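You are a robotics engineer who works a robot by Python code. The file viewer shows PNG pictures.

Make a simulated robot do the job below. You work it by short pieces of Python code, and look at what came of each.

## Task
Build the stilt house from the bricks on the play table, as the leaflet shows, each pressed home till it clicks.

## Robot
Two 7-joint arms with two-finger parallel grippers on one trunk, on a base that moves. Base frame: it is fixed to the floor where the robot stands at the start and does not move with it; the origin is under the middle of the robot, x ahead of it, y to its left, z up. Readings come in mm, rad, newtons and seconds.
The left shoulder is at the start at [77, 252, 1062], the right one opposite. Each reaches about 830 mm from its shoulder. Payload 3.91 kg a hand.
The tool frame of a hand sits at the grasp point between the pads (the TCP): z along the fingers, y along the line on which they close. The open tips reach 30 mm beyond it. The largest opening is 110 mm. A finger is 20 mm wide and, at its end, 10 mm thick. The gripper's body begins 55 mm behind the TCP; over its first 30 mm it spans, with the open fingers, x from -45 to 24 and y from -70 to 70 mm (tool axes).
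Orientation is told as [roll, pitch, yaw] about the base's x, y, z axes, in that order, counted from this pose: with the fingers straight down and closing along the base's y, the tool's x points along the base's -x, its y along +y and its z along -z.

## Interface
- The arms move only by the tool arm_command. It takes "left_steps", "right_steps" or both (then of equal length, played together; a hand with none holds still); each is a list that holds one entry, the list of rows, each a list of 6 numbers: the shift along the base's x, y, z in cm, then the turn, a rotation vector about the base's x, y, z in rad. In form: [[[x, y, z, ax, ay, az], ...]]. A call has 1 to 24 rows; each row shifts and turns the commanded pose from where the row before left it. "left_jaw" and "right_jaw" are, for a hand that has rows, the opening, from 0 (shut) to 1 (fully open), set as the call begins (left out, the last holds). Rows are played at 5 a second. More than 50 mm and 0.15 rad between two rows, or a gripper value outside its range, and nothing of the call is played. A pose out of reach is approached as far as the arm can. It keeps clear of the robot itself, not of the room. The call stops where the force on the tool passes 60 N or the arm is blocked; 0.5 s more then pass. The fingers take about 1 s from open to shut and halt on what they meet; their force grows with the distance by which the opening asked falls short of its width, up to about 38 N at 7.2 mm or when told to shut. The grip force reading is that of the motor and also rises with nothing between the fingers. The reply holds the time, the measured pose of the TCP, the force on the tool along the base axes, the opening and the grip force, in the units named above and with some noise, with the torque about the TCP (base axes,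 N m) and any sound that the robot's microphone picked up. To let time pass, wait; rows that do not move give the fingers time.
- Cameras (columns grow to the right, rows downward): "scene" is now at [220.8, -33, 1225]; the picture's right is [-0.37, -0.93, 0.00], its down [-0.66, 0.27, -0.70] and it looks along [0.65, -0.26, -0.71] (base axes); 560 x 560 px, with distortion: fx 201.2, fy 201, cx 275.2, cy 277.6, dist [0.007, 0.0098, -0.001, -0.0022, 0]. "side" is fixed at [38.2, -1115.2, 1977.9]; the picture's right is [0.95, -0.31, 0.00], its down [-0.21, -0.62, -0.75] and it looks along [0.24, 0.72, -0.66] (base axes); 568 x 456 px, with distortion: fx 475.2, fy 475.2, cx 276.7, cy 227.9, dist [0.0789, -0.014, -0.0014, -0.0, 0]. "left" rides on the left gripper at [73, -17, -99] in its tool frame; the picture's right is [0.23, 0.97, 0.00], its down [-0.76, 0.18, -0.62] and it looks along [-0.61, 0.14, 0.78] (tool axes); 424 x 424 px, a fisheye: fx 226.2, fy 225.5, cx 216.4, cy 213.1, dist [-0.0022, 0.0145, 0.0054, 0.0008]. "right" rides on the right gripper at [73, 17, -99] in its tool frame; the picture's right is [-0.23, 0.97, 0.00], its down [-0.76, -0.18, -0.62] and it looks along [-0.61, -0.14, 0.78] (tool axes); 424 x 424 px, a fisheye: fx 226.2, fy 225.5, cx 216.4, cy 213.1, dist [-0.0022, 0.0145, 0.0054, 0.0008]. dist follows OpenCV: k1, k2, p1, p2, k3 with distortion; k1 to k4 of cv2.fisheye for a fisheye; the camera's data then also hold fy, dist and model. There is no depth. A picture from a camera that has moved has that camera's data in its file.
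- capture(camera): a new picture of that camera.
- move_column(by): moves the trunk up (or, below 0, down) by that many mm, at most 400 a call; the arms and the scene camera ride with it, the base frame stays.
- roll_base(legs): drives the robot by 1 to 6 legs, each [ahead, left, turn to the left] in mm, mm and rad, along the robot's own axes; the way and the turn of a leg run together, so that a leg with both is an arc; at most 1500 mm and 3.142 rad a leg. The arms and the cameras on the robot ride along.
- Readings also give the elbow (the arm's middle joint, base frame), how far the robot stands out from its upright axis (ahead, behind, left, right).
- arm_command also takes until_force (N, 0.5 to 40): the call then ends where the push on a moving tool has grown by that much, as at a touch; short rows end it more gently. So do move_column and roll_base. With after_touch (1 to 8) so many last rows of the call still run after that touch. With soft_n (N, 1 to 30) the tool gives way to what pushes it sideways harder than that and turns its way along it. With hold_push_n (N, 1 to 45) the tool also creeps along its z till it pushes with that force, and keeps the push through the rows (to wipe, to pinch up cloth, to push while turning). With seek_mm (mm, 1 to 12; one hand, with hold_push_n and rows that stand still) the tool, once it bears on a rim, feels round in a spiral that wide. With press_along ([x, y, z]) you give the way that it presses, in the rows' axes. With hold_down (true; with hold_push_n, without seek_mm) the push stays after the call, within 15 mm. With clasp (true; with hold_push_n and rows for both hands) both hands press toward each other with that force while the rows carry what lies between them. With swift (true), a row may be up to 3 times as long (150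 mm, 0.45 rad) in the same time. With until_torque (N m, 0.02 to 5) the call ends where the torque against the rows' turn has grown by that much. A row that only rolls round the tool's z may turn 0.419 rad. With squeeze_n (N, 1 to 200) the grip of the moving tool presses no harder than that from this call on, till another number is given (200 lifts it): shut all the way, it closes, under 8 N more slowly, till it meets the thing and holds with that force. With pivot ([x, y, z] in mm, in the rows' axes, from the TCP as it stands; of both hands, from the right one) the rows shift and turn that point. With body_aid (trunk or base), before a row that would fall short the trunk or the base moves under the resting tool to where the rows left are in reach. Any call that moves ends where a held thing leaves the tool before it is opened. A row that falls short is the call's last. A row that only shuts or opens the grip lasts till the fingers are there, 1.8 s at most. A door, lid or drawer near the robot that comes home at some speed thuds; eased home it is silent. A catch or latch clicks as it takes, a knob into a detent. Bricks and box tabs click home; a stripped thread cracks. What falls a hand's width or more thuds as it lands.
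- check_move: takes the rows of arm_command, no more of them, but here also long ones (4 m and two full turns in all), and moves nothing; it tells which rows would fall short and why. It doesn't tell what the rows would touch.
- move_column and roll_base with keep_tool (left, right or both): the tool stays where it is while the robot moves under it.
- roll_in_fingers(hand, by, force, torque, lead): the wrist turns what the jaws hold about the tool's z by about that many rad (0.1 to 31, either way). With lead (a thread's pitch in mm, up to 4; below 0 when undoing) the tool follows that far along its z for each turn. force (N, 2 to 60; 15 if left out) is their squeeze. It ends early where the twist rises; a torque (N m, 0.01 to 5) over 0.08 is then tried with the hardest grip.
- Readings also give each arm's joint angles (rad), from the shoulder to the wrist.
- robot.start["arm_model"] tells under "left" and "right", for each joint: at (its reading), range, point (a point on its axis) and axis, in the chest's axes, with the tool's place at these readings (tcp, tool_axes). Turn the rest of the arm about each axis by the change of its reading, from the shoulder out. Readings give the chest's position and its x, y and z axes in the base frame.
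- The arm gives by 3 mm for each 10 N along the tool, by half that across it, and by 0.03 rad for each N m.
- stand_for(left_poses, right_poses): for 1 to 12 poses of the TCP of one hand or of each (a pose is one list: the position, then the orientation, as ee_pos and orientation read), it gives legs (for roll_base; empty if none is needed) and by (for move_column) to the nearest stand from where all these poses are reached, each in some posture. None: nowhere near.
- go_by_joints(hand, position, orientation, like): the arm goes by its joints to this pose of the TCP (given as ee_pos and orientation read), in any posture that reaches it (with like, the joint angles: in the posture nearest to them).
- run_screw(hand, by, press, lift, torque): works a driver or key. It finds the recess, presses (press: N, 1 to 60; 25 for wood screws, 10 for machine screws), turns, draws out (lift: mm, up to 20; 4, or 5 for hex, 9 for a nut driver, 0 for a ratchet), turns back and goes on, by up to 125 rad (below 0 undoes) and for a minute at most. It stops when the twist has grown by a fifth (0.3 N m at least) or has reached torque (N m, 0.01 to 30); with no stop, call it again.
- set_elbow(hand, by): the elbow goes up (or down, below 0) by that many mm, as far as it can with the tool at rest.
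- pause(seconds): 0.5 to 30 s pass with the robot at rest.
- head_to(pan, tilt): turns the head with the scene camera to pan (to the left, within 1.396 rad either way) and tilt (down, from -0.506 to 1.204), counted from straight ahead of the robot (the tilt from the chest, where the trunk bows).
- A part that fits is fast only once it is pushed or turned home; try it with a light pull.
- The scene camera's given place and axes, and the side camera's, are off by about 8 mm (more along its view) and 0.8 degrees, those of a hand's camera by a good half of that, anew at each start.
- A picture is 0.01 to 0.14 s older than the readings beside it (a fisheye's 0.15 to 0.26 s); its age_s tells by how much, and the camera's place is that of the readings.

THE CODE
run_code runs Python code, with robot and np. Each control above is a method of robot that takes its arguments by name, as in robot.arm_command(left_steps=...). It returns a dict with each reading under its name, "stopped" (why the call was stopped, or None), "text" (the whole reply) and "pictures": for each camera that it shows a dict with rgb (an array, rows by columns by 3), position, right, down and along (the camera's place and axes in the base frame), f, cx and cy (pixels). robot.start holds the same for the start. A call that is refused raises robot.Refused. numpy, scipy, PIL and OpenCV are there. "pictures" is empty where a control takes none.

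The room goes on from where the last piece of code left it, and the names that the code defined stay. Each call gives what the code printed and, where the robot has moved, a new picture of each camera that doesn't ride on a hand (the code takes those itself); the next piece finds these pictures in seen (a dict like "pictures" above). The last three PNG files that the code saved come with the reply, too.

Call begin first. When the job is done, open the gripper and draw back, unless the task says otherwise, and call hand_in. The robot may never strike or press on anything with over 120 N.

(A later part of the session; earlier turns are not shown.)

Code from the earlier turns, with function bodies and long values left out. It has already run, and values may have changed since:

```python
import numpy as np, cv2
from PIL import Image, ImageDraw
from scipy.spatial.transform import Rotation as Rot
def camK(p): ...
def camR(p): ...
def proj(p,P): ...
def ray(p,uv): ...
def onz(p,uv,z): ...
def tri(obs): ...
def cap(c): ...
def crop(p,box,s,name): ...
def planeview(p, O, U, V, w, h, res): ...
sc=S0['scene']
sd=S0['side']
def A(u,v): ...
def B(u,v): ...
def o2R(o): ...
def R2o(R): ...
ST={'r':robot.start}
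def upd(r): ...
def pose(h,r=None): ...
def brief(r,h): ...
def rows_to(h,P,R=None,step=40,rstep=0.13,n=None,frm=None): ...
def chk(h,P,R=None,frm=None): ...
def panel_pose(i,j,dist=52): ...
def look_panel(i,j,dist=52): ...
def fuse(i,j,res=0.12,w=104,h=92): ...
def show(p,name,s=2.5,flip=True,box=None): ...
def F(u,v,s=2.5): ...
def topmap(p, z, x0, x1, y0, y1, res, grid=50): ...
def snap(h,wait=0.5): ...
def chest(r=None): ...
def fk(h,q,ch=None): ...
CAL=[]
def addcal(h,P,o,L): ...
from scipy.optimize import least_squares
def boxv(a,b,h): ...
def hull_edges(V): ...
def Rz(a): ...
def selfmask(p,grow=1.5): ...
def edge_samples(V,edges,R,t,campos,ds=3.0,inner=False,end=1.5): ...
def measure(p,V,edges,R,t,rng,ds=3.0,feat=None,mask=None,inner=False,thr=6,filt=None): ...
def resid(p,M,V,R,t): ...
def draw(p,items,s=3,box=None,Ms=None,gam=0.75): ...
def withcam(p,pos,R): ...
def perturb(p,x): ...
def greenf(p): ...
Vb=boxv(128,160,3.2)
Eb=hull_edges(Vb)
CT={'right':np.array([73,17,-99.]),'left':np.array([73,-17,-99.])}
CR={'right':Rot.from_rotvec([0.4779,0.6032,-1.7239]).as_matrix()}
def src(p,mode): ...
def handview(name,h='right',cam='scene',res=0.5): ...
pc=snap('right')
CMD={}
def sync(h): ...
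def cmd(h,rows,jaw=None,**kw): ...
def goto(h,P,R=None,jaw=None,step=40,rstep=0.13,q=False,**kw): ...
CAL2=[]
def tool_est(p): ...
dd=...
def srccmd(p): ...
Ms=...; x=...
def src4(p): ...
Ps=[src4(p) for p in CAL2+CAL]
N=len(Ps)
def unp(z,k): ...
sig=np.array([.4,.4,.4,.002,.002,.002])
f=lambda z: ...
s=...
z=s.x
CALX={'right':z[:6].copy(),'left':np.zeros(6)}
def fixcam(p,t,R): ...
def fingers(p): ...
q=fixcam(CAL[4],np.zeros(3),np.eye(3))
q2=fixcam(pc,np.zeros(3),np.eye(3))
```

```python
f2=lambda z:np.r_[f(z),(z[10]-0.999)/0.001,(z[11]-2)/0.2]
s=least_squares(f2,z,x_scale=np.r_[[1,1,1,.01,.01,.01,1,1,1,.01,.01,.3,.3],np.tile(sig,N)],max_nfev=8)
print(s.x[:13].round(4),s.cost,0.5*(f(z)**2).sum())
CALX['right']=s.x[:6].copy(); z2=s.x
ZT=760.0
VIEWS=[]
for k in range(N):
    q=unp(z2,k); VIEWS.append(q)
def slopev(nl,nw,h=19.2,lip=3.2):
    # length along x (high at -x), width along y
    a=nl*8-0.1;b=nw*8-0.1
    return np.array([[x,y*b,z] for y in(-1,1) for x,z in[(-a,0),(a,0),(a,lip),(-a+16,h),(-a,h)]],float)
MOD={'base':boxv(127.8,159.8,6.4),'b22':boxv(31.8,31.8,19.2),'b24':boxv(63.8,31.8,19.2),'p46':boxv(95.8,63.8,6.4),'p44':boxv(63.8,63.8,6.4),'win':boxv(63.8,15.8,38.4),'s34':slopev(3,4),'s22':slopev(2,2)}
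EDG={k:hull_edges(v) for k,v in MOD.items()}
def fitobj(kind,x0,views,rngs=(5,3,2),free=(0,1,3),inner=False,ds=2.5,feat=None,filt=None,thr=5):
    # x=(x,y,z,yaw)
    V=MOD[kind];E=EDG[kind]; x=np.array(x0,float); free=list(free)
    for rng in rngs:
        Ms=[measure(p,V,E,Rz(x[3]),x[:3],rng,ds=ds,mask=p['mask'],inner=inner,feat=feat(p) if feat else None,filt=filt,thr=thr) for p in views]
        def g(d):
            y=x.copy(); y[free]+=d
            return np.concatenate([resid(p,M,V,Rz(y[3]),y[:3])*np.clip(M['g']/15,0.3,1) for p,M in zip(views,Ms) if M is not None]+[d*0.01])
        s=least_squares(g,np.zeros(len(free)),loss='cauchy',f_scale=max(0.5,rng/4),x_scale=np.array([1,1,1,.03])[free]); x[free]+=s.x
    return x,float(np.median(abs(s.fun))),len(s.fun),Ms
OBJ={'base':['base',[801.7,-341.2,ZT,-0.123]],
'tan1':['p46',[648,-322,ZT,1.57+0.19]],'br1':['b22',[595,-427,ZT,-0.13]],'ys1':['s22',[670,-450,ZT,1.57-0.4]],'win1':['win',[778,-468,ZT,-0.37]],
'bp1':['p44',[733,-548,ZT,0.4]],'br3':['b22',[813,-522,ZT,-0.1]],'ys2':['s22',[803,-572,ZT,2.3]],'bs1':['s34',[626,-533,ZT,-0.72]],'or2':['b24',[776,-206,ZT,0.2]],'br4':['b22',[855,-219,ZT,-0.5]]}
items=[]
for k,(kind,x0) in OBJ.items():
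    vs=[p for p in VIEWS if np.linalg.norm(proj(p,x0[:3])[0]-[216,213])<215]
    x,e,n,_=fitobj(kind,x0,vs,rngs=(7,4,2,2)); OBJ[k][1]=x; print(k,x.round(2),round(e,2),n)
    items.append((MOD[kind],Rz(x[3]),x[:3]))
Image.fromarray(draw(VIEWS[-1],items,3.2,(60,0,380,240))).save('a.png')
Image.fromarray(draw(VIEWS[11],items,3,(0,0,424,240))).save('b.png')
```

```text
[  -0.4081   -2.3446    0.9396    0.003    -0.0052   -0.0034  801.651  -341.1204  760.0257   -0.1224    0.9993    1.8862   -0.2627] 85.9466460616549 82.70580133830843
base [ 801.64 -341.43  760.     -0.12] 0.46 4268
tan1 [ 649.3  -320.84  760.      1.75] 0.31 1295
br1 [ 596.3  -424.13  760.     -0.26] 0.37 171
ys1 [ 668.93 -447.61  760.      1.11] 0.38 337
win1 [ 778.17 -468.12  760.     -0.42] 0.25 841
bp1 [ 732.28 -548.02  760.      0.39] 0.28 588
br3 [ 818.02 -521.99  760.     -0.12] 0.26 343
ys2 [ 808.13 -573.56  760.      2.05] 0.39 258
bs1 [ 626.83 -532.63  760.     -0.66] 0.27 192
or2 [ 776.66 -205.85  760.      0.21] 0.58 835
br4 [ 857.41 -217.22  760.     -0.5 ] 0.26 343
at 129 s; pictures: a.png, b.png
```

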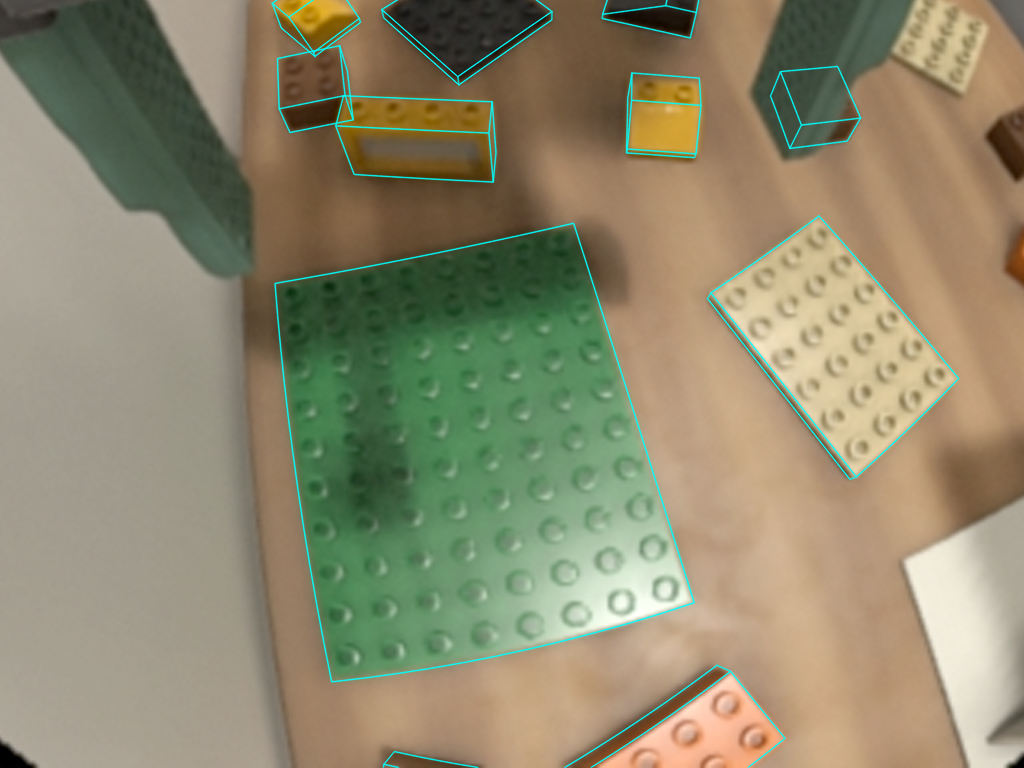

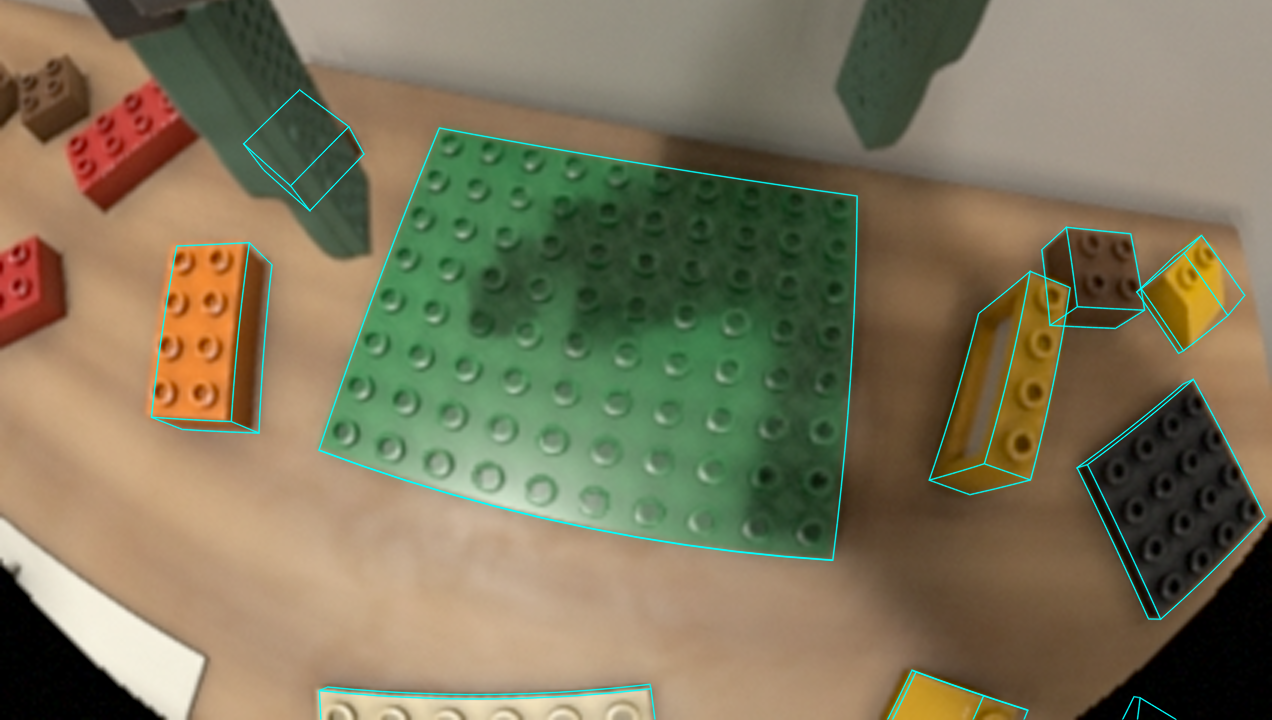

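```python
def snap(h,wait=0.5):
    if wait: upd(robot.pause(seconds=wait))
    r=robot.capture(camera=h); p=r['pictures'][h]
    if h+'_ee_pos' in r: upd(r)
    r=ST['r']; p['tp'],p['tR']=pose(h); p['w']=r[h+'_gripper_width']; p['hand']=h; p['q']=r[h+'_joint angles']; p['ch']=chest()
    t,R=tool_est(p); ct,cR=CMD[h]
    if np.linalg.norm(ct-t)<3.5:
        t=0.72*t+0.28*ct; R=Rot.from_matrix([R,cR]).mean([0.72,0.28]).as_matrix()
        CMD[h]=(0.6*ct+0.4*t,Rot.from_matrix([R,cR]).mean([0.4,0.6]).as_matrix())
    else: CMD[h]=(t,R)
    q=fixcam(p,t,R); q['raw']={k:p[k] for k in('position','right','down','along','tp','tR')}; q['mask']=selfmask(q,2.5)
    return q
def sounds(r):
    ls=[l for l in r['text'].split('\n') if not any(l.startswith(k) for k in('time','left','right','trunk','robot x','stands','chest','head'))]
    extra={k:v for k,v in r.items() if k not in robot.start and 'joints allow' not in k}
    return ls,extra
# table's back edge
p=VIEWS[11]
print(onz(p,[(423.5-x/3,239.5-y/3) for x,y in[(60,13),(420,84),(660,134),(1000,190),(1232,222)]],ZT).round(1))
goto('right',[801.6,-341.2,825],[0,0,-0.123],jaw=0)
cmd('right',[[0]*6]*4)
goto('right',[801.6,-341.2,808],[0,0,-0.123])
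r=cmd('right',[[0,0,-0.1,0,0,0]]*14,until_force=2.5); brief(r,'right')
d=-np.array([np.cos(0.123),-np.sin(0.123),0])
r=cmd('right',[[0]*6]*3+[list(np.r_[d*0.25,0,0,0])]*8,hold_push_n=4); brief(r,'right'); print(sounds(r))
p=snap('right'); 
for dx in(0,-20):
    x,e,n,_=fitobj('base',[801.6+dx,-341.2-dx*0.123,ZT,-0.123],[p],rngs=(7,4,2)); print(x,e,n)
show(p,'a.png',2,box=(0,0,424,260))
```

```text
[[ 935.4    0.4  760. ]
 [ 900.4 -253.5  760. ]
 [ 883.  -354.8  760. ]
 [ 862.9 -494.6  760. ]
 [ 844.6 -627.6  760. ]]
right t 130.3 pos [802.1, -340.5, 826.1] ori [-0.003, 0.001, -0.126] F [0.3, -0.5, 0.4] M [-0.01, -0.02, -0.01] w 0.2 27.8 stop None
right t 131.8 pos [803.7, -340.2, 808.5] ori [-0.003, 0.003, -0.126] F [0.2, -0.3, -1.1] M [0.0, -0.03, 0.01] w 0.2 27.8 stop None
right t 134.6 pos [800.6, -341.4, 800.5] ori [-0.003, 0.001, -0.126] F [-0.6, -0.2, 0.1] M [-0.01, 0.0, 0.0] w 0.2 28.2 stop stopped in row 12 (right hand): the force on the tool changed by as much as was asked; the commanded pose now lies on the row's line, as far along as the tool got
right t 137.3 pos [782.6, -337.9, 800.1] ori [-0.001, -0.001, -0.126] F [1.6, -0.7, 3.7] M [0.0, -0.03, 0.04] w 0.2 27.4 stop None
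([], {})
[ 803.19265232 -341.54397365  760.           -0.13249202] 0.3491967275933514 119
[ 781.91798076 -338.70934585  760.           -0.13746664] 0.3503476643433202 178
at 138 s; pictures: scene, side, a.png
```

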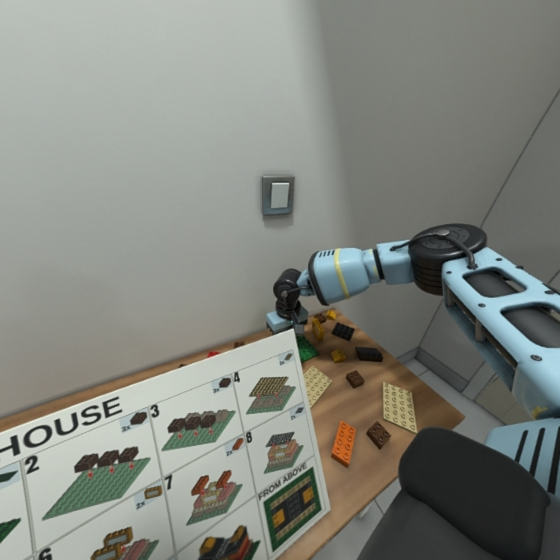

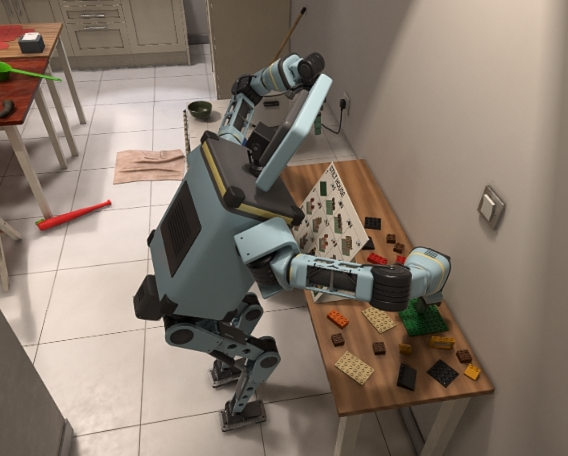

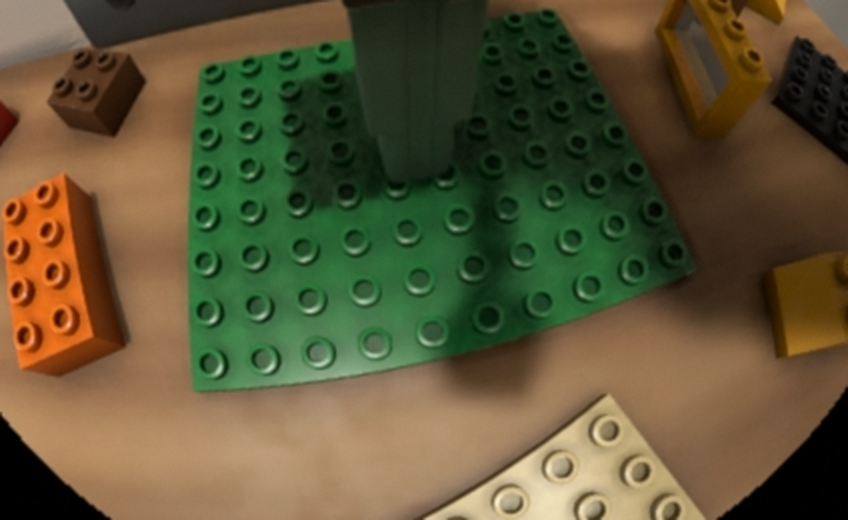

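```python
r=cmd('right',[[0]*6]*2+[list(np.r_[d*0.2,0,0,0])]*8,hold_push_n=4); brief(r,'right')
r=cmd('right',[[0,0,1,0,0,0]]*2)
goto('right',[770,-345,880],[0,0,-0.13],jaw=1,q=True); pa=snap('right')
x,e,n,_=fitobj('base',[766,-337,ZT,-0.137],[pa],rngs=(7,4,2)); print(x,e,n); OBJ['base'][1]=x
goto('right',[620,-420,900],[0,0,-0.13],q=True); pb=snap('right')
goto('right',[570,-420,900],[0,0,-0.5],q=True); pb2=snap('right')
Image.fromarray(topmap(pb,775,400,800,-640,-180,0.55)).save('a.png')
```

```text
right t 140.3 pos [766.8, -336.7, 800.6] ori [-0.002, -0.003, -0.125] F [1.8, -0.8, 3.8] M [0.04, 0.01, -0.02] w 0.2 27.7 stop None
[ 765.04650415 -337.27026808  760.           -0.13182463] 0.5046367909006714 200
right t 144.3 pos [624.8, -417.8, 900.5] ori [0.003, -0.004, -0.133] F [-0.3, 0.2, 0.2] M [0.04, 0.0, -0.02] w 110.0 0.0 stop None
at 146 s; pictures: scene, side, a.png
```

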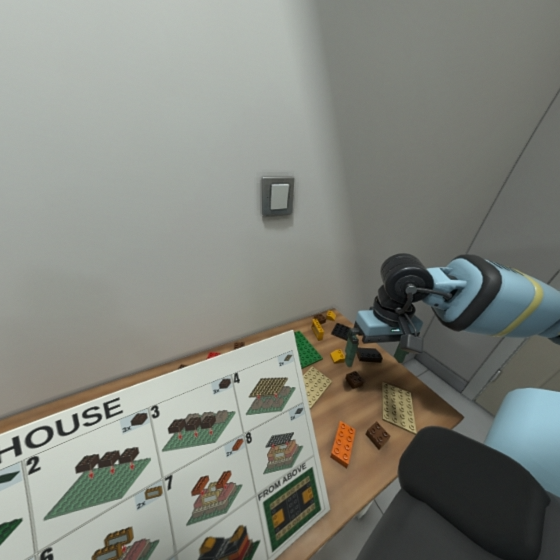

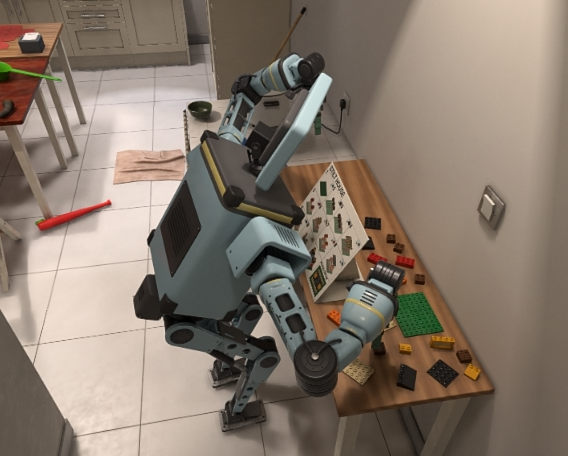

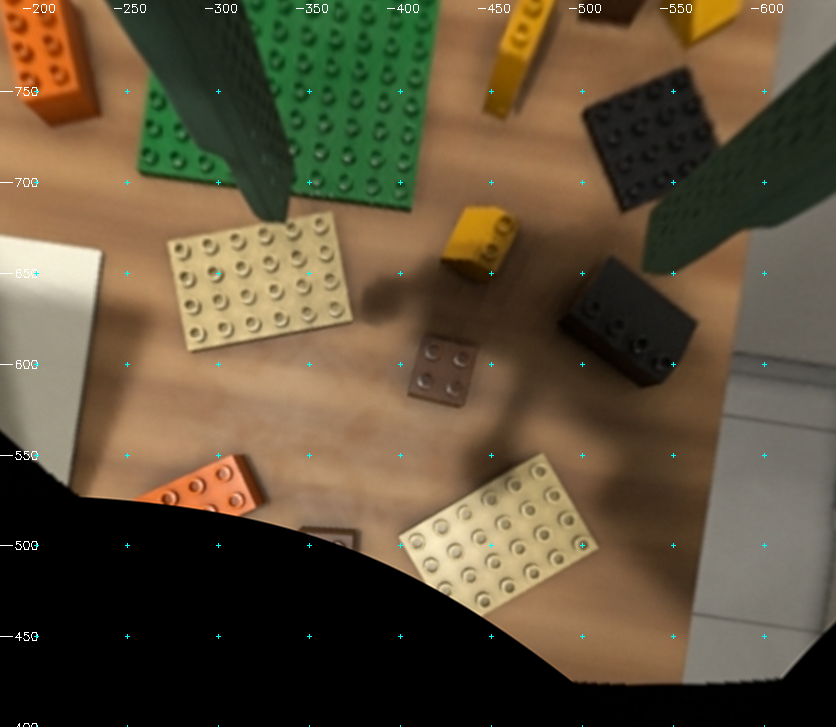

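```python
def item(k): return (MOD[OBJ[k][0]],Rz(OBJ[k][1][3]),np.array(OBJ[k][1][:3]))
def around(p,P,r=70):
    u,v=proj(p,P)[0]; u=np.clip(u,r,424-r); v=np.clip(v,r,424-r); return (int(u-r),int(v-r),int(u+r),int(v+r))
def locate(k,views,rngs=(7,4,2,2),name=None,r=60,s=4,**kw):
    x,e,n,Ms=fitobj(OBJ[k][0],OBJ[k][1],views,rngs=rngs,**kw); print(k,x.round(2),'moved',(x-OBJ[k][1]).round(2),'err',round(e,2),n); OBJ[k][1]=x
    ims=[draw(p,[item(k)],s,around(p,x[:3]+[0,0,10],r),[M]) for p,M in zip(views,Ms)]
    if name: Image.fromarray(np.hstack(ims)).save(name)
    return ims
OBJ['tan2']=['p46',np.array([503,-455,ZT,1.57+0.5])]
locate('tan2',[pb2,pb],name='b.png',r=90,s=2.5)
locate('br1',[pb,pb2])
x=OBJ['br1'][1]; yaw=x[3]-np.pi/2
goto('right',[x[0],x[1],860],[0,0,yaw],jaw=0.55); p1=snap('right')
goto('right',[x[0],x[1],826],[0,0,yaw]); p2=snap('right')
locate('br1',[p1,p2],name='a.png')
```

```text
tan2 [ 499.91 -456.23  760.      2.1 ] moved [-3.09 -1.23  0.    0.03] err 0.42 228
br1 [ 595.73 -423.01  760.     -0.26] moved [-0.57  1.13  0.    0.  ] err 0.28 111
right t 148.8 pos [595.2, -423.6, 858.9] ori [-0.006, 0.001, -1.831] F [-0.4, -0.3, 0.4] M [-0.01, 0.01, -0.02] w 60.3 0.0 stop None
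right t 150.1 pos [594.1, -423.6, 825.9] ori [-0.002, 0.003, -1.826] F [0.1, -0.2, -0.8] M [0.03, -0.02, 0.0] w 60.3 0.0 stop None
br1 [ 596.51 -424.36  760.     -0.24] moved [ 0.78 -1.35  0.    0.02] err 0.22 73
at 151 s; pictures: scene, side, b.png, a.png
```

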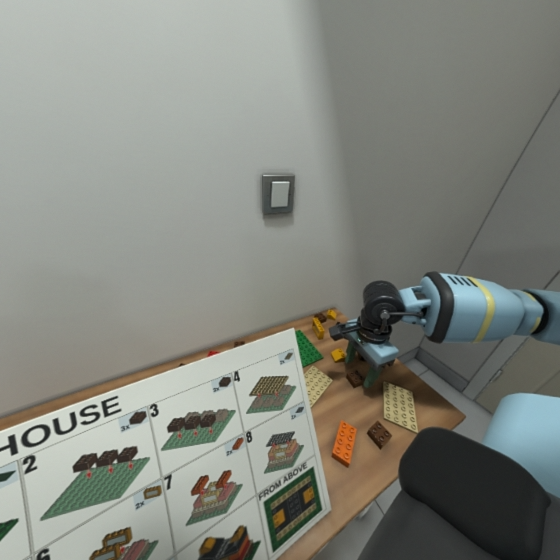

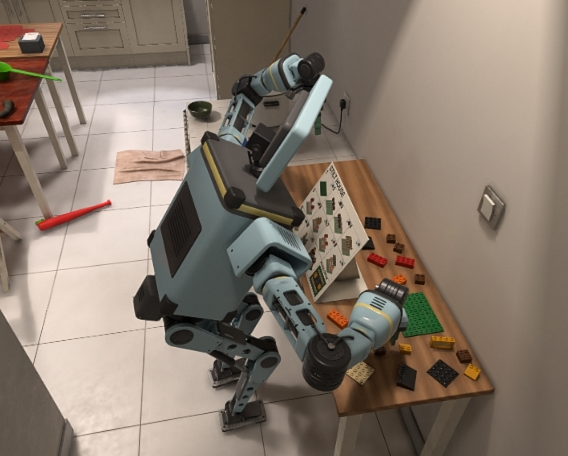

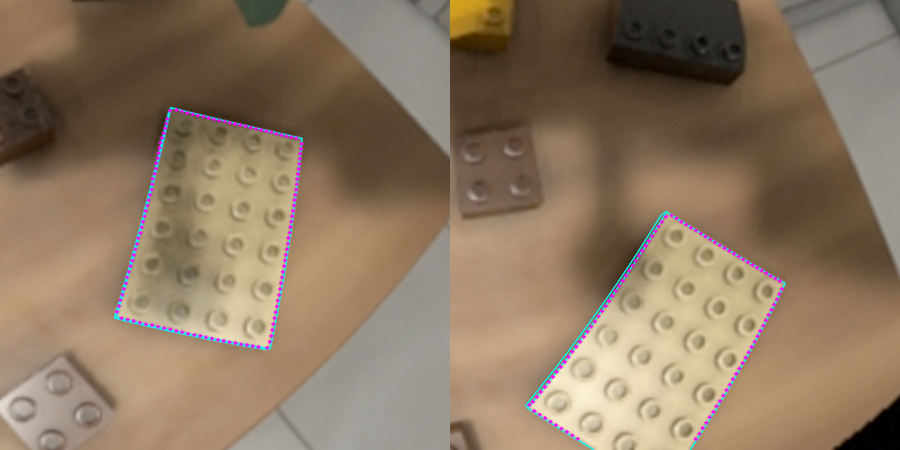

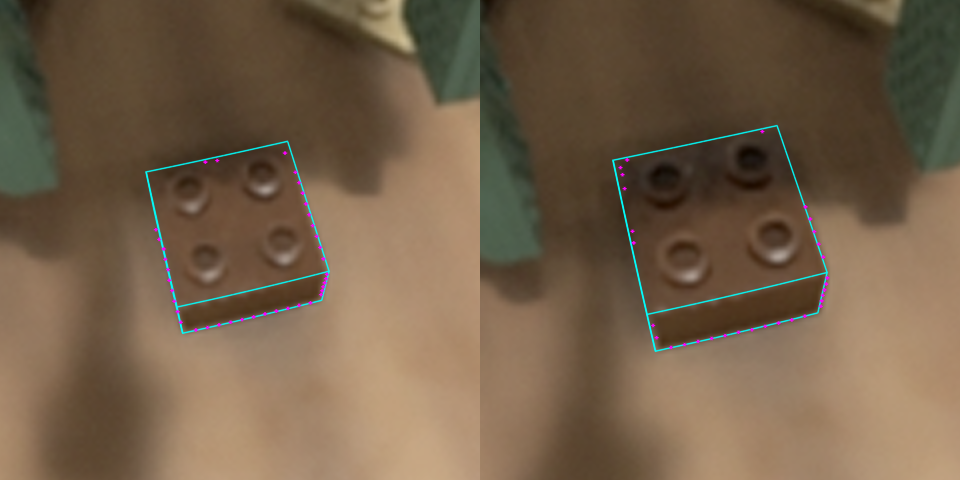

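```python
HELD={}
def grasp(h,k,yaw,tip=6.5,jaw=None,off=(0,0),pitch=0,lift=50,**kw):
    x=OBJ[k][1]; R=o2R([0,pitch,yaw]); P=np.array([x[0]+off[0],x[1]+off[1],x[2]+tip])-R[:,2]*30
    goto(h,P+[0,0,24],R,jaw=jaw,q=True)
    r=goto(h,P,R,step=4,until_force=6,q=True)
    if r['stopped']: print('TOUCH on the way down'); return r
    pp=snap(h)
    r=cmd(h,[[0]*6],jaw=0,**kw); r=cmd(h,[[0]*6]*3); brief(r,h)
    t,R=pp['tp'],pp['tR']
    HELD[h]=dict(k=k,t=R.T@(x[:3]-t),R=R.T@Rz(x[3])); print('in hand',HELD[h]['t'].round(2))
    r=cmd(h,[[0,0,0.5,0,0,0]]*2+[[0,0,(lift-10)/20,0,0,0]]*2); brief(r,h)
    return r
def bpos(lx,ly,lz=0):
    b=OBJ['base'][1]; return b[:3]+Rz(b[3])@np.array([lx,ly,lz])
x=OBJ['br1'][1]
grasp('right','br1',x[3]-np.pi/2,jaw=0.45)
yb=OBJ['base'][1][3]-np.pi/2
T=bpos(32,0,6.4)
goto('right',[T[0],T[1],850],[0,0,yb])
goto('right',[T[0],T[1],T[2]+36.5+10],[0,0,yb])
p=snap('right')
def helditem(p,h='right'):
    H=HELD[h]; return (MOD[OBJ[H['k']][0]],p['tR']@H['R'],p['tR']@H['t']+p['tp'])
x,e,n,Ms=fitobj('base',OBJ['base'][1],[p],rngs=(4,2,2),feat=lambda p:p['rgb'][...,1]*0.6-p['rgb'][...,0]); print(x,e,n)
Image.fromarray(draw(p,[helditem(p),(MOD['base'],Rz(x[3]),x[:3])],4,(100,20,400,250),Ms)).save('a.png')
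```

```text
right t 155.0 pos [595.1, -424.7, 795.2] ori [-0.002, -0.003, -1.813] F [0.1, 0.2, 0.4] M [-0.01, -0.01, 0.0] w 30.5 38.4 stop None
in hand [ 0.57  0.41 36.01]
right t 156.3 pos [596.2, -424.2, 846.2] ori [-0.001, -0.005, -1.813] F [0.1, 0.0, -0.4] M [0.01, 0.07, 0.0] w 30.5 37.4 stop None
right t 157.9 pos [794.0, -341.9, 850.0] ori [-0.004, 0.005, -1.705] F [-0.2, 0.0, -0.4] M [0.0, -0.01, -0.01] w 30.5 38.5 stop None
right t 158.6 pos [794.9, -342.9, 812.9] ori [-0.001, 0.001, -1.705] F [0.0, -0.6, 1.0] M [0.01, -0.01, 0.01] w 30.5 38.6 stop None
[ 766.44083537 -336.96138706  760.           -0.12819333] 0.24631572829174733 151
at 159 s; pictures: scene, side, a.png
```

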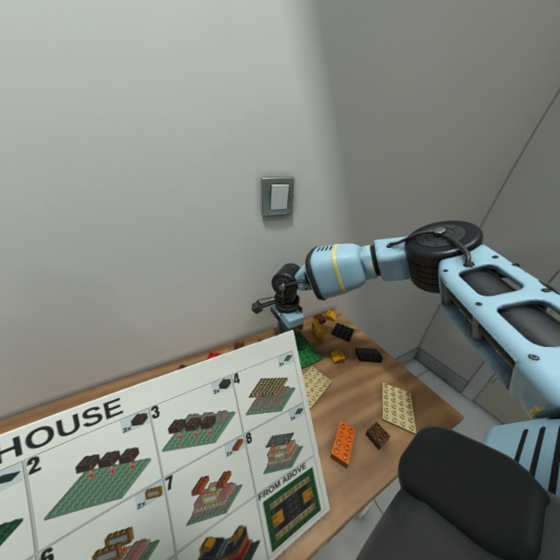

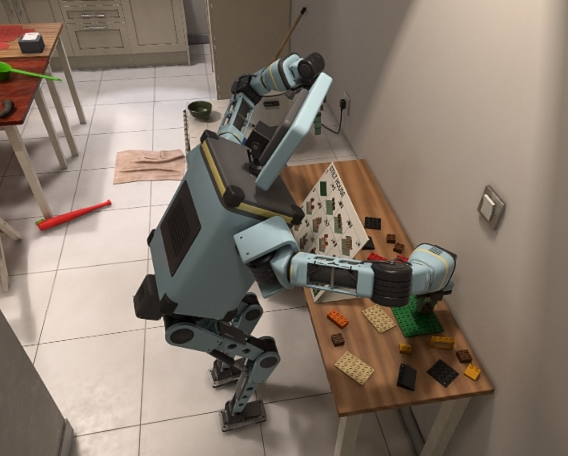

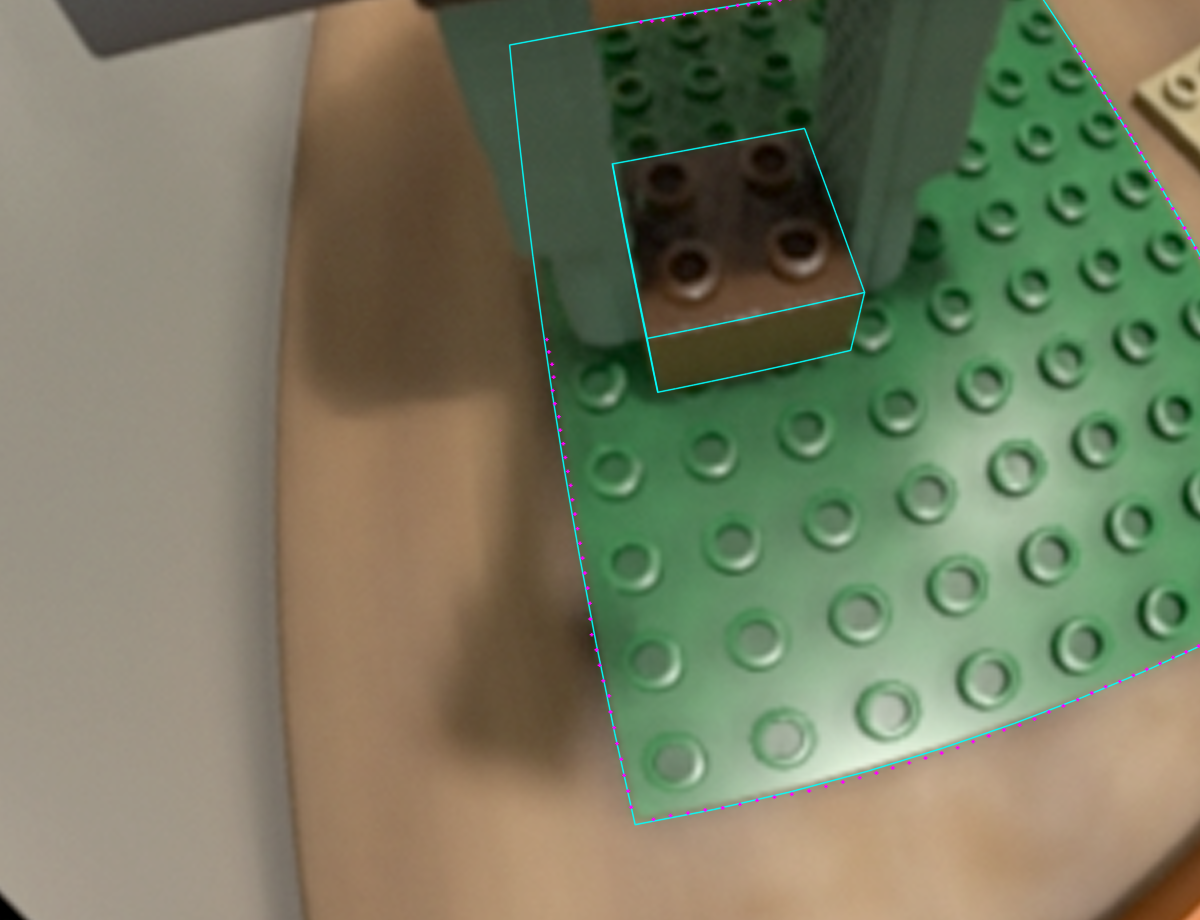

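```python
gfeat=lambda p:p['rgb'][...,1]*0.6-p['rgb'][...,0]
def fit_held(p,h='right',rngs=(2.5,1.5,1.5),free=(0,1,3),thr=4):
    H=HELD[h]; kind=OBJ[H['k']][0]; V=MOD[kind];E=EDG[kind]; t0=p['tR']@H['t']+p['tp']; R0=p['tR']@H['R']
    m=selfmask(p,-0.5); d=np.zeros(3)
    def ps(d): return Rz(d[2])@R0,t0+[d[0],d[1],0]
    for rng in rngs:
        M=measure(p,V,E,*ps(d),rng,ds=1.5,mask=m,inner=True,thr=thr)
        s=least_squares(lambda d:np.r_[resid(p,M,V,*ps(d))*np.clip(M['g']/12,0.3,1),d[:2]/1.5,d[2]/0.008],d,loss='cauchy',f_scale=0.5,x_scale=[1,1,.03]); d=s.x
    return d,ps(d),M
def occl(p,it,g=3):
    V,R,t=it; V=np.r_[V,V[V[:,2]>V[:,2].max()-.1]+[0,0,4]]
    uv=np.concatenate([proj(p,np.linspace(V[i],V[j],6)@R.T+t) for i in range(len(V)) for j in range(i)])
    m=np.zeros((424,424),np.uint8); cv2.fillConvexPoly(m,cv2.convexHull(uv.astype(np.int32)),255); return cv2.dilate(m,np.ones((2*g+1,2*g+1),np.uint8))
PLACED=[]  # (kind, lx, ly, lz, lyaw)
def placed_items(b=None):
    b=OBJ['base'][1] if b is None else b
    return [(MOD[k],Rz(b[3]+a),b[:3]+Rz(b[3])@np.array([x,y,z])) for k,x,y,z,a in PLACED]
def fit_base(p,h='right',rngs=(4,2,2),held=True):
    q=dict(p); m=p['mask'].copy()
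    if held and HELD.get(h): m|=occl(p,helditem(p,h))
    for it in placed_items(): m|=occl(p,it,2)
    q['mask']=m
    x,e,n,Ms=fitobj('base',OBJ['base'][1],[q],rngs=rngs,feat=gfeat,free=(0,1,2,3),thr=3)
    return x,e,n,Ms[0]
def wrap(a,per): return (a+per/2)%per-per/2
def align_err(p,tg,h='right',name=None,box=(100,20,400,250),s=3,usefit=True):
    kind,lx,ly,lz,la=tg
    b,e,n,Mb=fit_base(p,h); d,(R,t),Mh=fit_held(p,h)
    if not usefit: _,R,t=helditem(p,h)
    T=b[:3]+Rz(b[3])@np.array([lx,ly,lz]); per={'b22':np.pi/2,'p44':np.pi/2,'s34':2*np.pi,'s22':2*np.pi}.get(kind,np.pi)
    dy=wrap(b[3]+la-np.arctan2(R[1,0],R[0,0]),per)
    print('base',b.round(3),round(e,2),n,'held corr',d.round(3),len(Mh['m']),'-> err',(T-t).round(2),round(dy,4))
    OBJ['base'][1]=np.r_[b[:2],ZT,b[3]]
    if name: Image.fromarray(draw(p,[(MOD[kind],R,t),(MOD['base'],Rz(b[3]),b[:3])]+placed_items(b),s,box,[Mb,Mh])).save(name)
    return T-t,dy
def nudge(h,dp,dyaw=0,n=2):
    return cmd(h,[list(np.r_[np.array(dp)/10/n,0,0,dyaw/n])]*n)
tg=('b22',32,0,6.4,0)
e,dy=align_err(p,tg)
nudge('right',[e[0],e[1],e[2]+6.5],dy)
p=snap('right'); e,dy=align_err(p,tg)
if np.hypot(*e[:2])>0.4:
    nudge('right',[e[0],e[1],0],dy); p=snap('right'); e,dy=align_err(p,tg)
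r=cmd('right',[[0,0,-0.06,0,0,0]]*16,until_force=4); brief(r,'right'); print(sounds(r))
p=snap('right'); e,dy=align_err(p,tg,name='a.png')
```

```text
base [ 766.102 -336.971  759.322   -0.132] 0.18 152 held corr [0.458 0.115 0.001] 62 -> err [  1.19   0.46 -10.96] -0.001
base [ 765.762 -337.258  759.475   -0.131] 0.18 137 held corr [ 0.407 -0.012  0.001] 72 -> err [ 0.17 -0.19 -6.32] -0.0001
right t 162.4 pos [796.2, -340.2, 806.9] ori [-0.001, 0.001, -1.705] F [0.0, -0.6, 0.4] M [-0.02, 0.04, -0.02] w 30.5 38.1 stop stopped in row 8 (right hand): the force on the tool changed by as much as was asked; the commanded pose now lies on the row's line, as far along as the tool got
(["stopped in row 8 (right hand): the force on the tool changed by as much as was asked; the commanded pose now lies on the row's line, as far along as the tool got"], {'stopped in row 8 (right hand)': "the force on the tool changed by as much as was asked; the commanded pose now lies on the row's line, as far along as the tool got"})
base [ 765.284 -336.828  759.666   -0.132] 0.15 134 held corr [ 0.407 -0.06   0.001] 72 -> err [-0.33 -1.06 -4.56] 0.0004
at 163 s; pictures: scene, side, a.png
```

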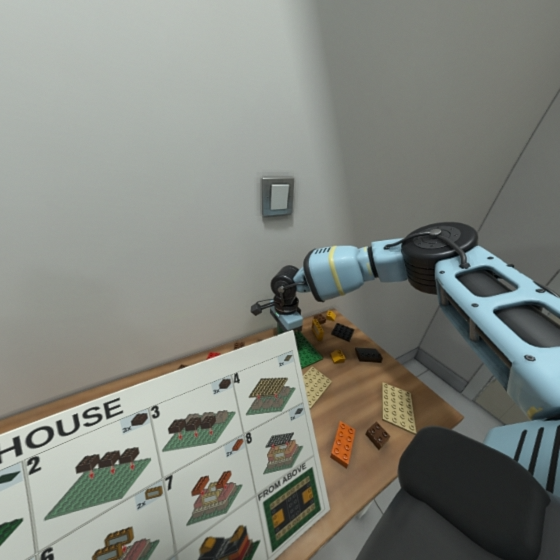

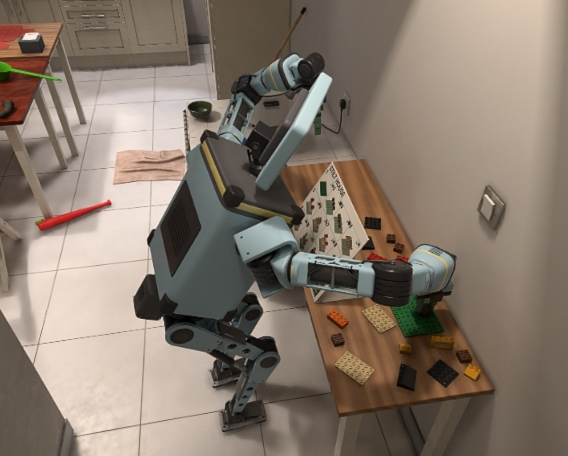

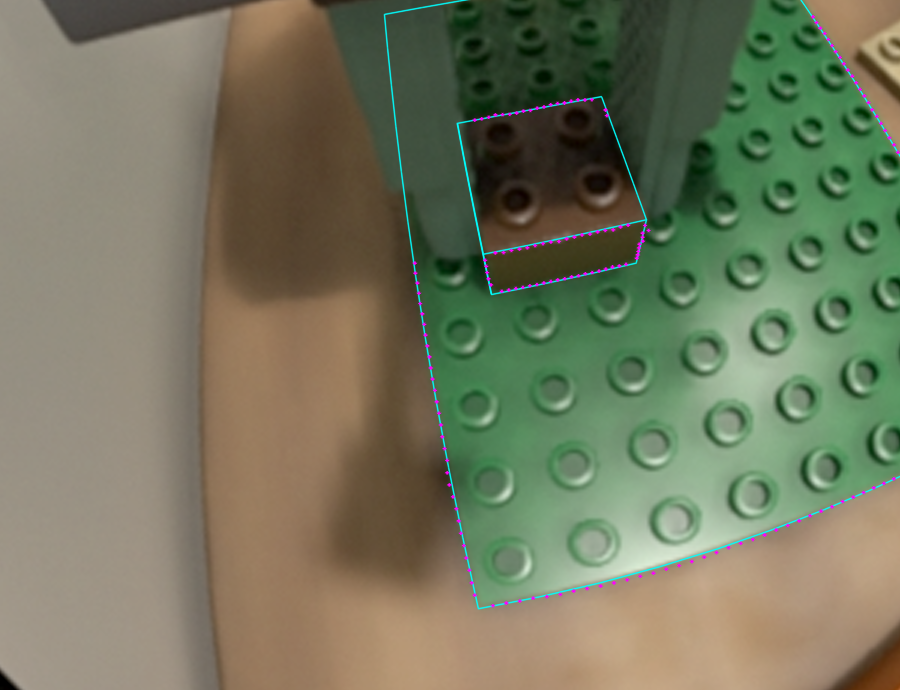

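```python
nudge('right',[e[0],e[1],0.3],0)
p=snap('right'); e,dy=align_err(p,tg)
r=cmd('right',[[0]*6]*4,hold_push_n=25,seek_mm=2.5); brief(r,'right'); print(r['text'])
p=snap('right'); e,dy=align_err(p,tg,name='a.png'); brief(ST['r'],'right')
```

```text
base [ 765.787 -336.9    759.577   -0.132] 0.17 136 held corr [ 0.405 -0.068  0.001] 71 -> err [ 0.28 -0.11 -4.57] 0.0004
right t 175.7 pos [798.6, -340.6, 802.3] ori [-0.001, -0.004, -1.717] F [0.3, -0.9, 2.6] M [0.04, 0.04, -0.01] w 30.5 37.7 stop stopped in row 4 (right hand): it sank and bears again, or is held from two sides; the commanded pose is now the measured one
time: 175.7
left_ee_pos: [651.4, 300.9, 1148.7]
left_orientation: [-0.007, -0.098, -0.133]
left_force: [0.4, 0.6, -0.1]
left_mean force: [0.03, -0.03, -0.02]
left_moment: [-0.01, -0.03, 0.0]
left_gripper_width: 110.0
left_finger_force: 0.1
left_joint angles: [2.719, 0.998, -1.447, 1.848, 2.019, -1.983, 0.84]
left_elbow: [465.1, 515.3, 1182.4]
right_ee_pos: [798.6, -340.6, 802.3]
right_orientation: [-0.001, -0.004, -1.717]
right_force: [0.3, -0.9, 2.6]
right_mean force: [-0.3, -0.23, 7.66]
right_moment: [0.04, 0.04, -0.01]
right_gripper_width: 30.5
right_finger_force: 37.7
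right_joint angles: [-0.698, 2.386, 0.831, 1.484, -1.269, 1.093, -0.859]
right_elbow: [547.0, -465.2, 1125.9]
right joints allow a turn about the tool's z of: [3.84, -2.094]
the right tool went since the first touch: [0.9, 0.2, -3.0]
trunk travel left (down, up): [-329.0, 185.0]
robot x, y, heading: [222.4, 0.8, -0.0]
stands out: [634.0, 311.0, 586.0, 544.0]
chest position: [281.4, 0.5, 1076.1]
chest axes: [[0.8479, -0.0019, -0.5301], [0.0022, 1.0, -0.0001], [0.5301, -0.001, 0.8479]]
head pan, tilt: [-0.602, 0.497]
heard: click
stopped in row 4 (right hand): it sank and bears again, or is held from two sides; the commanded pose is now the measured one
base [ 766.787 -336.388  759.37    -0.137] 0.18 135 held corr [ 0.341 -0.207  0.001] 72 -> err [-0.07  0.34 -0.24] 0.0066
right t 176.2 pos [798.6, -340.6, 802.3] ori [-0.001, -0.004, -1.717] F [1.0, 0.8, 3.2] M [0.01, -0.02, 0.0] w 30.5 37.6 stop None
at 176 s; pictures: scene, side, a.png
```

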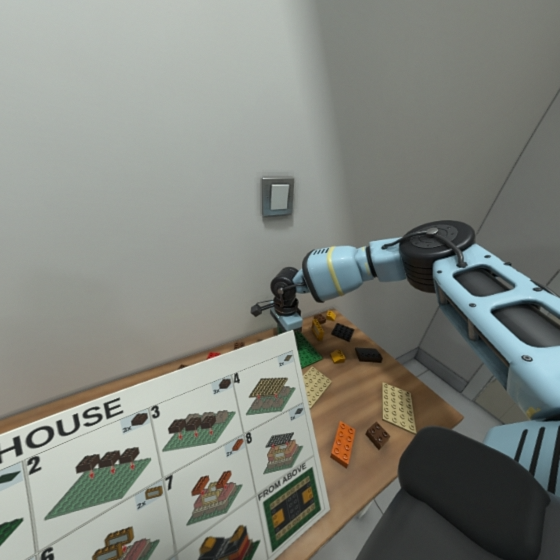

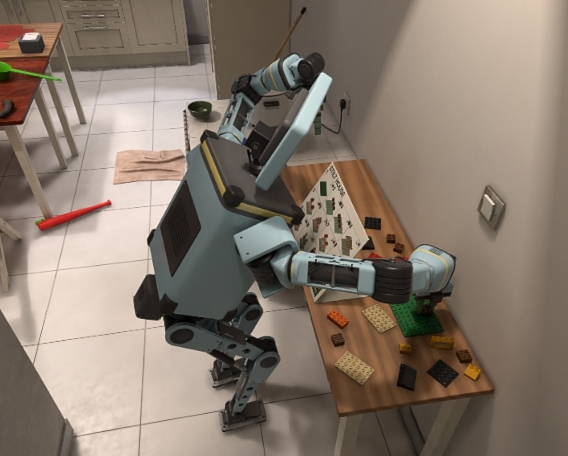

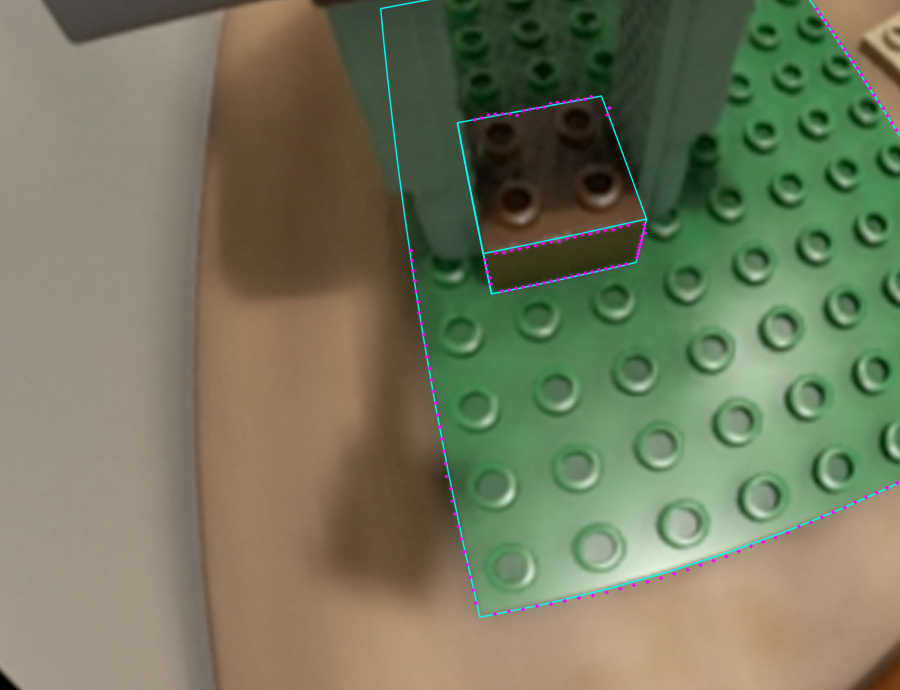

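```python
def release(h,tg=None,extra=10,lift=45):
    w=ST['r'][h+'_gripper_width']
    r=cmd(h,[[0]*6],jaw=min(1,(w+extra)/110)); r=cmd(h,[[0]*6]*2); sync(h)
    r=cmd(h,[[0,0,0.4,0,0,0]]*4+[[0,0,(lift-16)/20,0,0,0]]*2); brief(r,h)
    k=HELD[h]['k']; HELD[h]=None
    if tg: PLACED.append(tg); OBJ.pop(k)
release('right',tg)
p=snap('right'); b,e,n,M=fit_base(p); print(b,e,n)
Image.fromarray(draw(p,[(MOD['base'],Rz(b[3]),b[:3])]+placed_items(b),3,(100,20,400,250))).save('a.png')
OBJ['br2']=['b22',np.array([495,-360,ZT,0.])]; OBJ['or1']=['b24',np.array([520,-287,ZT,1.57+0.45])]
for k in('br2','or1'): locate(k,[pb2],rngs=(10,6,3,2))
goto('right',[760,-350,880],[0,0,-1.7],q=True)
for yaw in(0,-1.57,-3.14): print(yaw,chk('right',[495,-360,800],[0,0,yaw]))
```

```text
right t 178.9 pos [797.0, -341.6, 847.3] ori [-0.001, -0.004, -1.717] F [0.7, -0.4, 0.6] M [0.0, 0.01, -0.01] w 40.2 0.1 stop None
[ 766.60908711 -336.30020468  759.16778372   -0.13912367] 0.12291251802012304 161
br2 [ 490.76 -356.67  760.     -0.06] moved [-4.24  3.33  0.   -0.06] err 0.16 51
or1 [ 522.65 -282.11  760.      2.07] moved [2.65 4.89 0.   0.05] err 0.56 43
0 right hand would fall short: row 6 (row 6: joint 4 at its end (1 is at the shoulder); short by 24.0 mm and 0.14 rad; the last pose is in reach with the trunk moved by 50.0 mm; with body_aid the robot looks for a place from which the rows are in reach)
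-1.57 right hand would fall short: row 6 (row 6: joint 4 at its end (1 is at the shoulder); short by 25.0 mm and 0.017 rad; the last pose is in reach with the trunk moved by 50.0 mm; with body_aid the robot looks for a place from which the rows are in reach)
-3.14 right hand would fall short: row 6 (row 6: joint 4 at its end (1 is at the shoulder); short by 24.0 mm and 0.122 rad; the last pose is in reach with the trunk moved by 50.0 mm; with body_aid the robot looks for a place from which the rows are in reach)
at 180 s; pictures: scene, side, a.png
```

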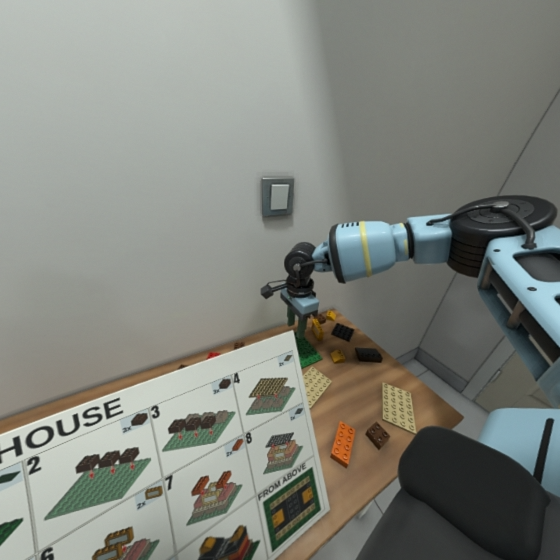

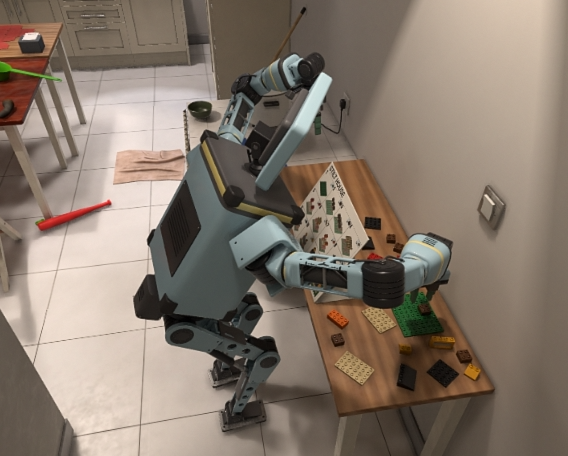

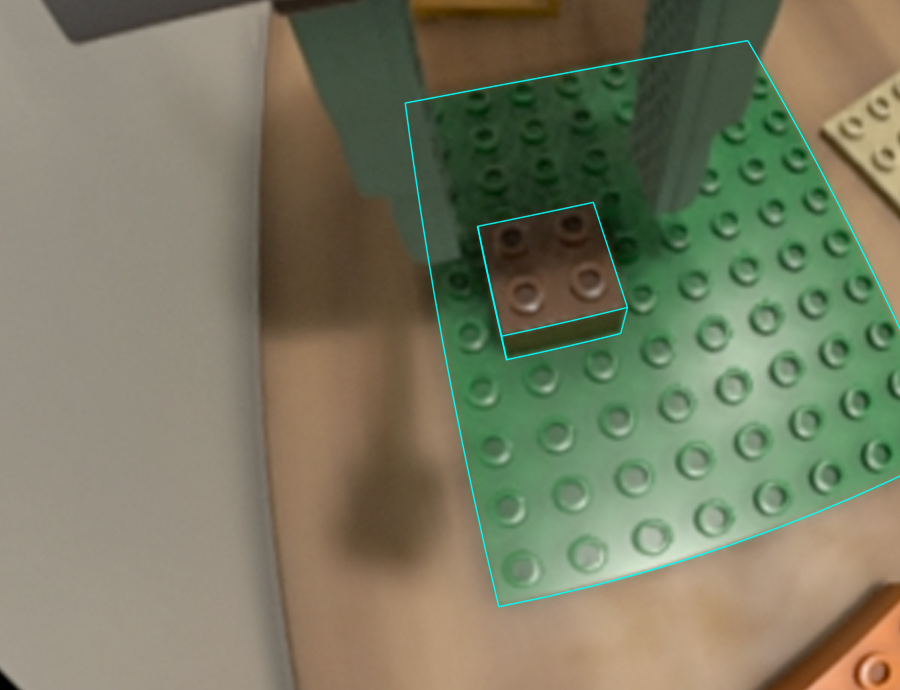

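```python
goto('right',[700,-380,880],[0,0,-1.7],q=True)
COL=[(0,chest(),ST['r']['robot x, y, heading'])]
for by in(60,60,55):
    r=upd(robot.move_column(by=by)); COL.append((COL[-1][0]+by,chest(),r['robot x, y, heading']))
    print(r['chest position'],r['chest axes'][0],r['trunk travel left (down, up)'],r['stands out'],r['right_ee_pos'],r['left_ee_pos'],r['stopped'])
sync('right');sync('left')
```

```text
[270.8, -0.7, 1133.7] [0.8841, -0.002, -0.4673] [-389.0, 125.0] [537.0, 295.0, 583.0, 584.0] [700.3, -380.9, 939.8] [652.5, 301.4, 1208.3] None
[252.9, -0.6, 1195.5] [0.9325, -0.0022, -0.3611] [-449.0, 65.0] [538.0, 280.0, 578.0, 564.0] [700.5, -380.4, 999.6] [652.1, 300.8, 1267.9] None
[216.6, 0.5, 1254.0] [0.9858, -0.0023, -0.1682] [-504.0, 10.0] [539.0, 280.0, 564.0, 537.0] [701.8, -381.0, 1052.2] [653.7, 300.6, 1322.5] None
at 185 s; pictures: scene, side
```

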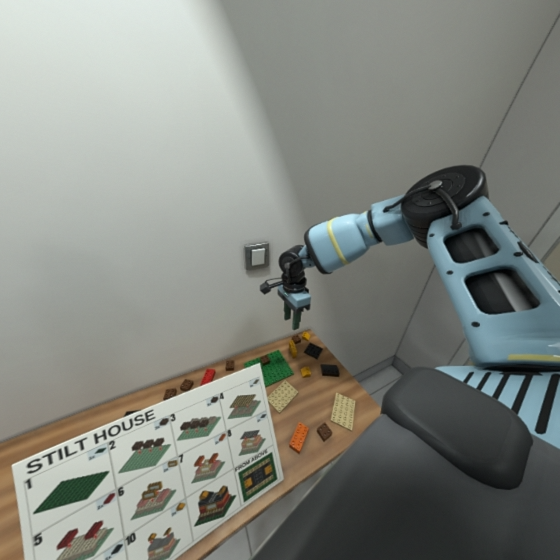

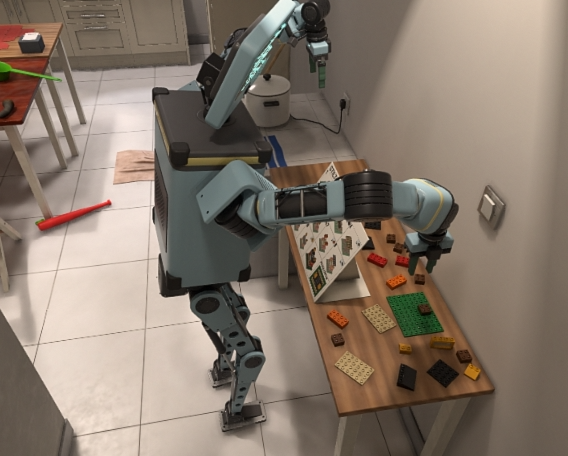

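```python
r=upd(robot.move_column(by=-55)); sync('right');sync('left')
goto('right',[680,-340,1080],[0,0,0.4],q=True); pl1=snap('right')
goto('right',[620,-330,1000],[0.5,0,0.4],q=True); pl2=snap('right')
goto('left',[760,200,1200],[0,0,-0.6],q=True); pl3=snap('left')
# leaflet model
lu=np.array([-np.sin(0.139),-np.cos(0.139),0]); lb=np.array([np.cos(0.139),-np.sin(0.139),0])
def leafV(c=np.array([497,2,760.]),w=203,top=(148,272),depth=200):
    return np.array([c+s*w*lu+a*lb+[0,0,b] for s in(-1,1) for a,b in[(-8,0),(top[0]-4,top[1]+3),(top[0]+4,top[1]-2),(depth,3),(depth,0)]])
LVv=leafV()
Image.fromarray(np.hstack([draw(q,[(LVv,np.eye(3),np.zeros(3))],1.9,(0,0,424,260)) for q in(pl1,pl3)])).save('a.png')
Image.fromarray(np.hstack([draw(q,[(LVv,np.eye(3),np.zeros(3))],2.2)[::-1,::-1][a:b,c:d] for q,(a,b,c,d) in[(sd,(300,800,550,950)),(sc,(350,850,100,750))]])).save('b.png')
```

```text
at 195 s; pictures: scene, side, a.png, b.png
```

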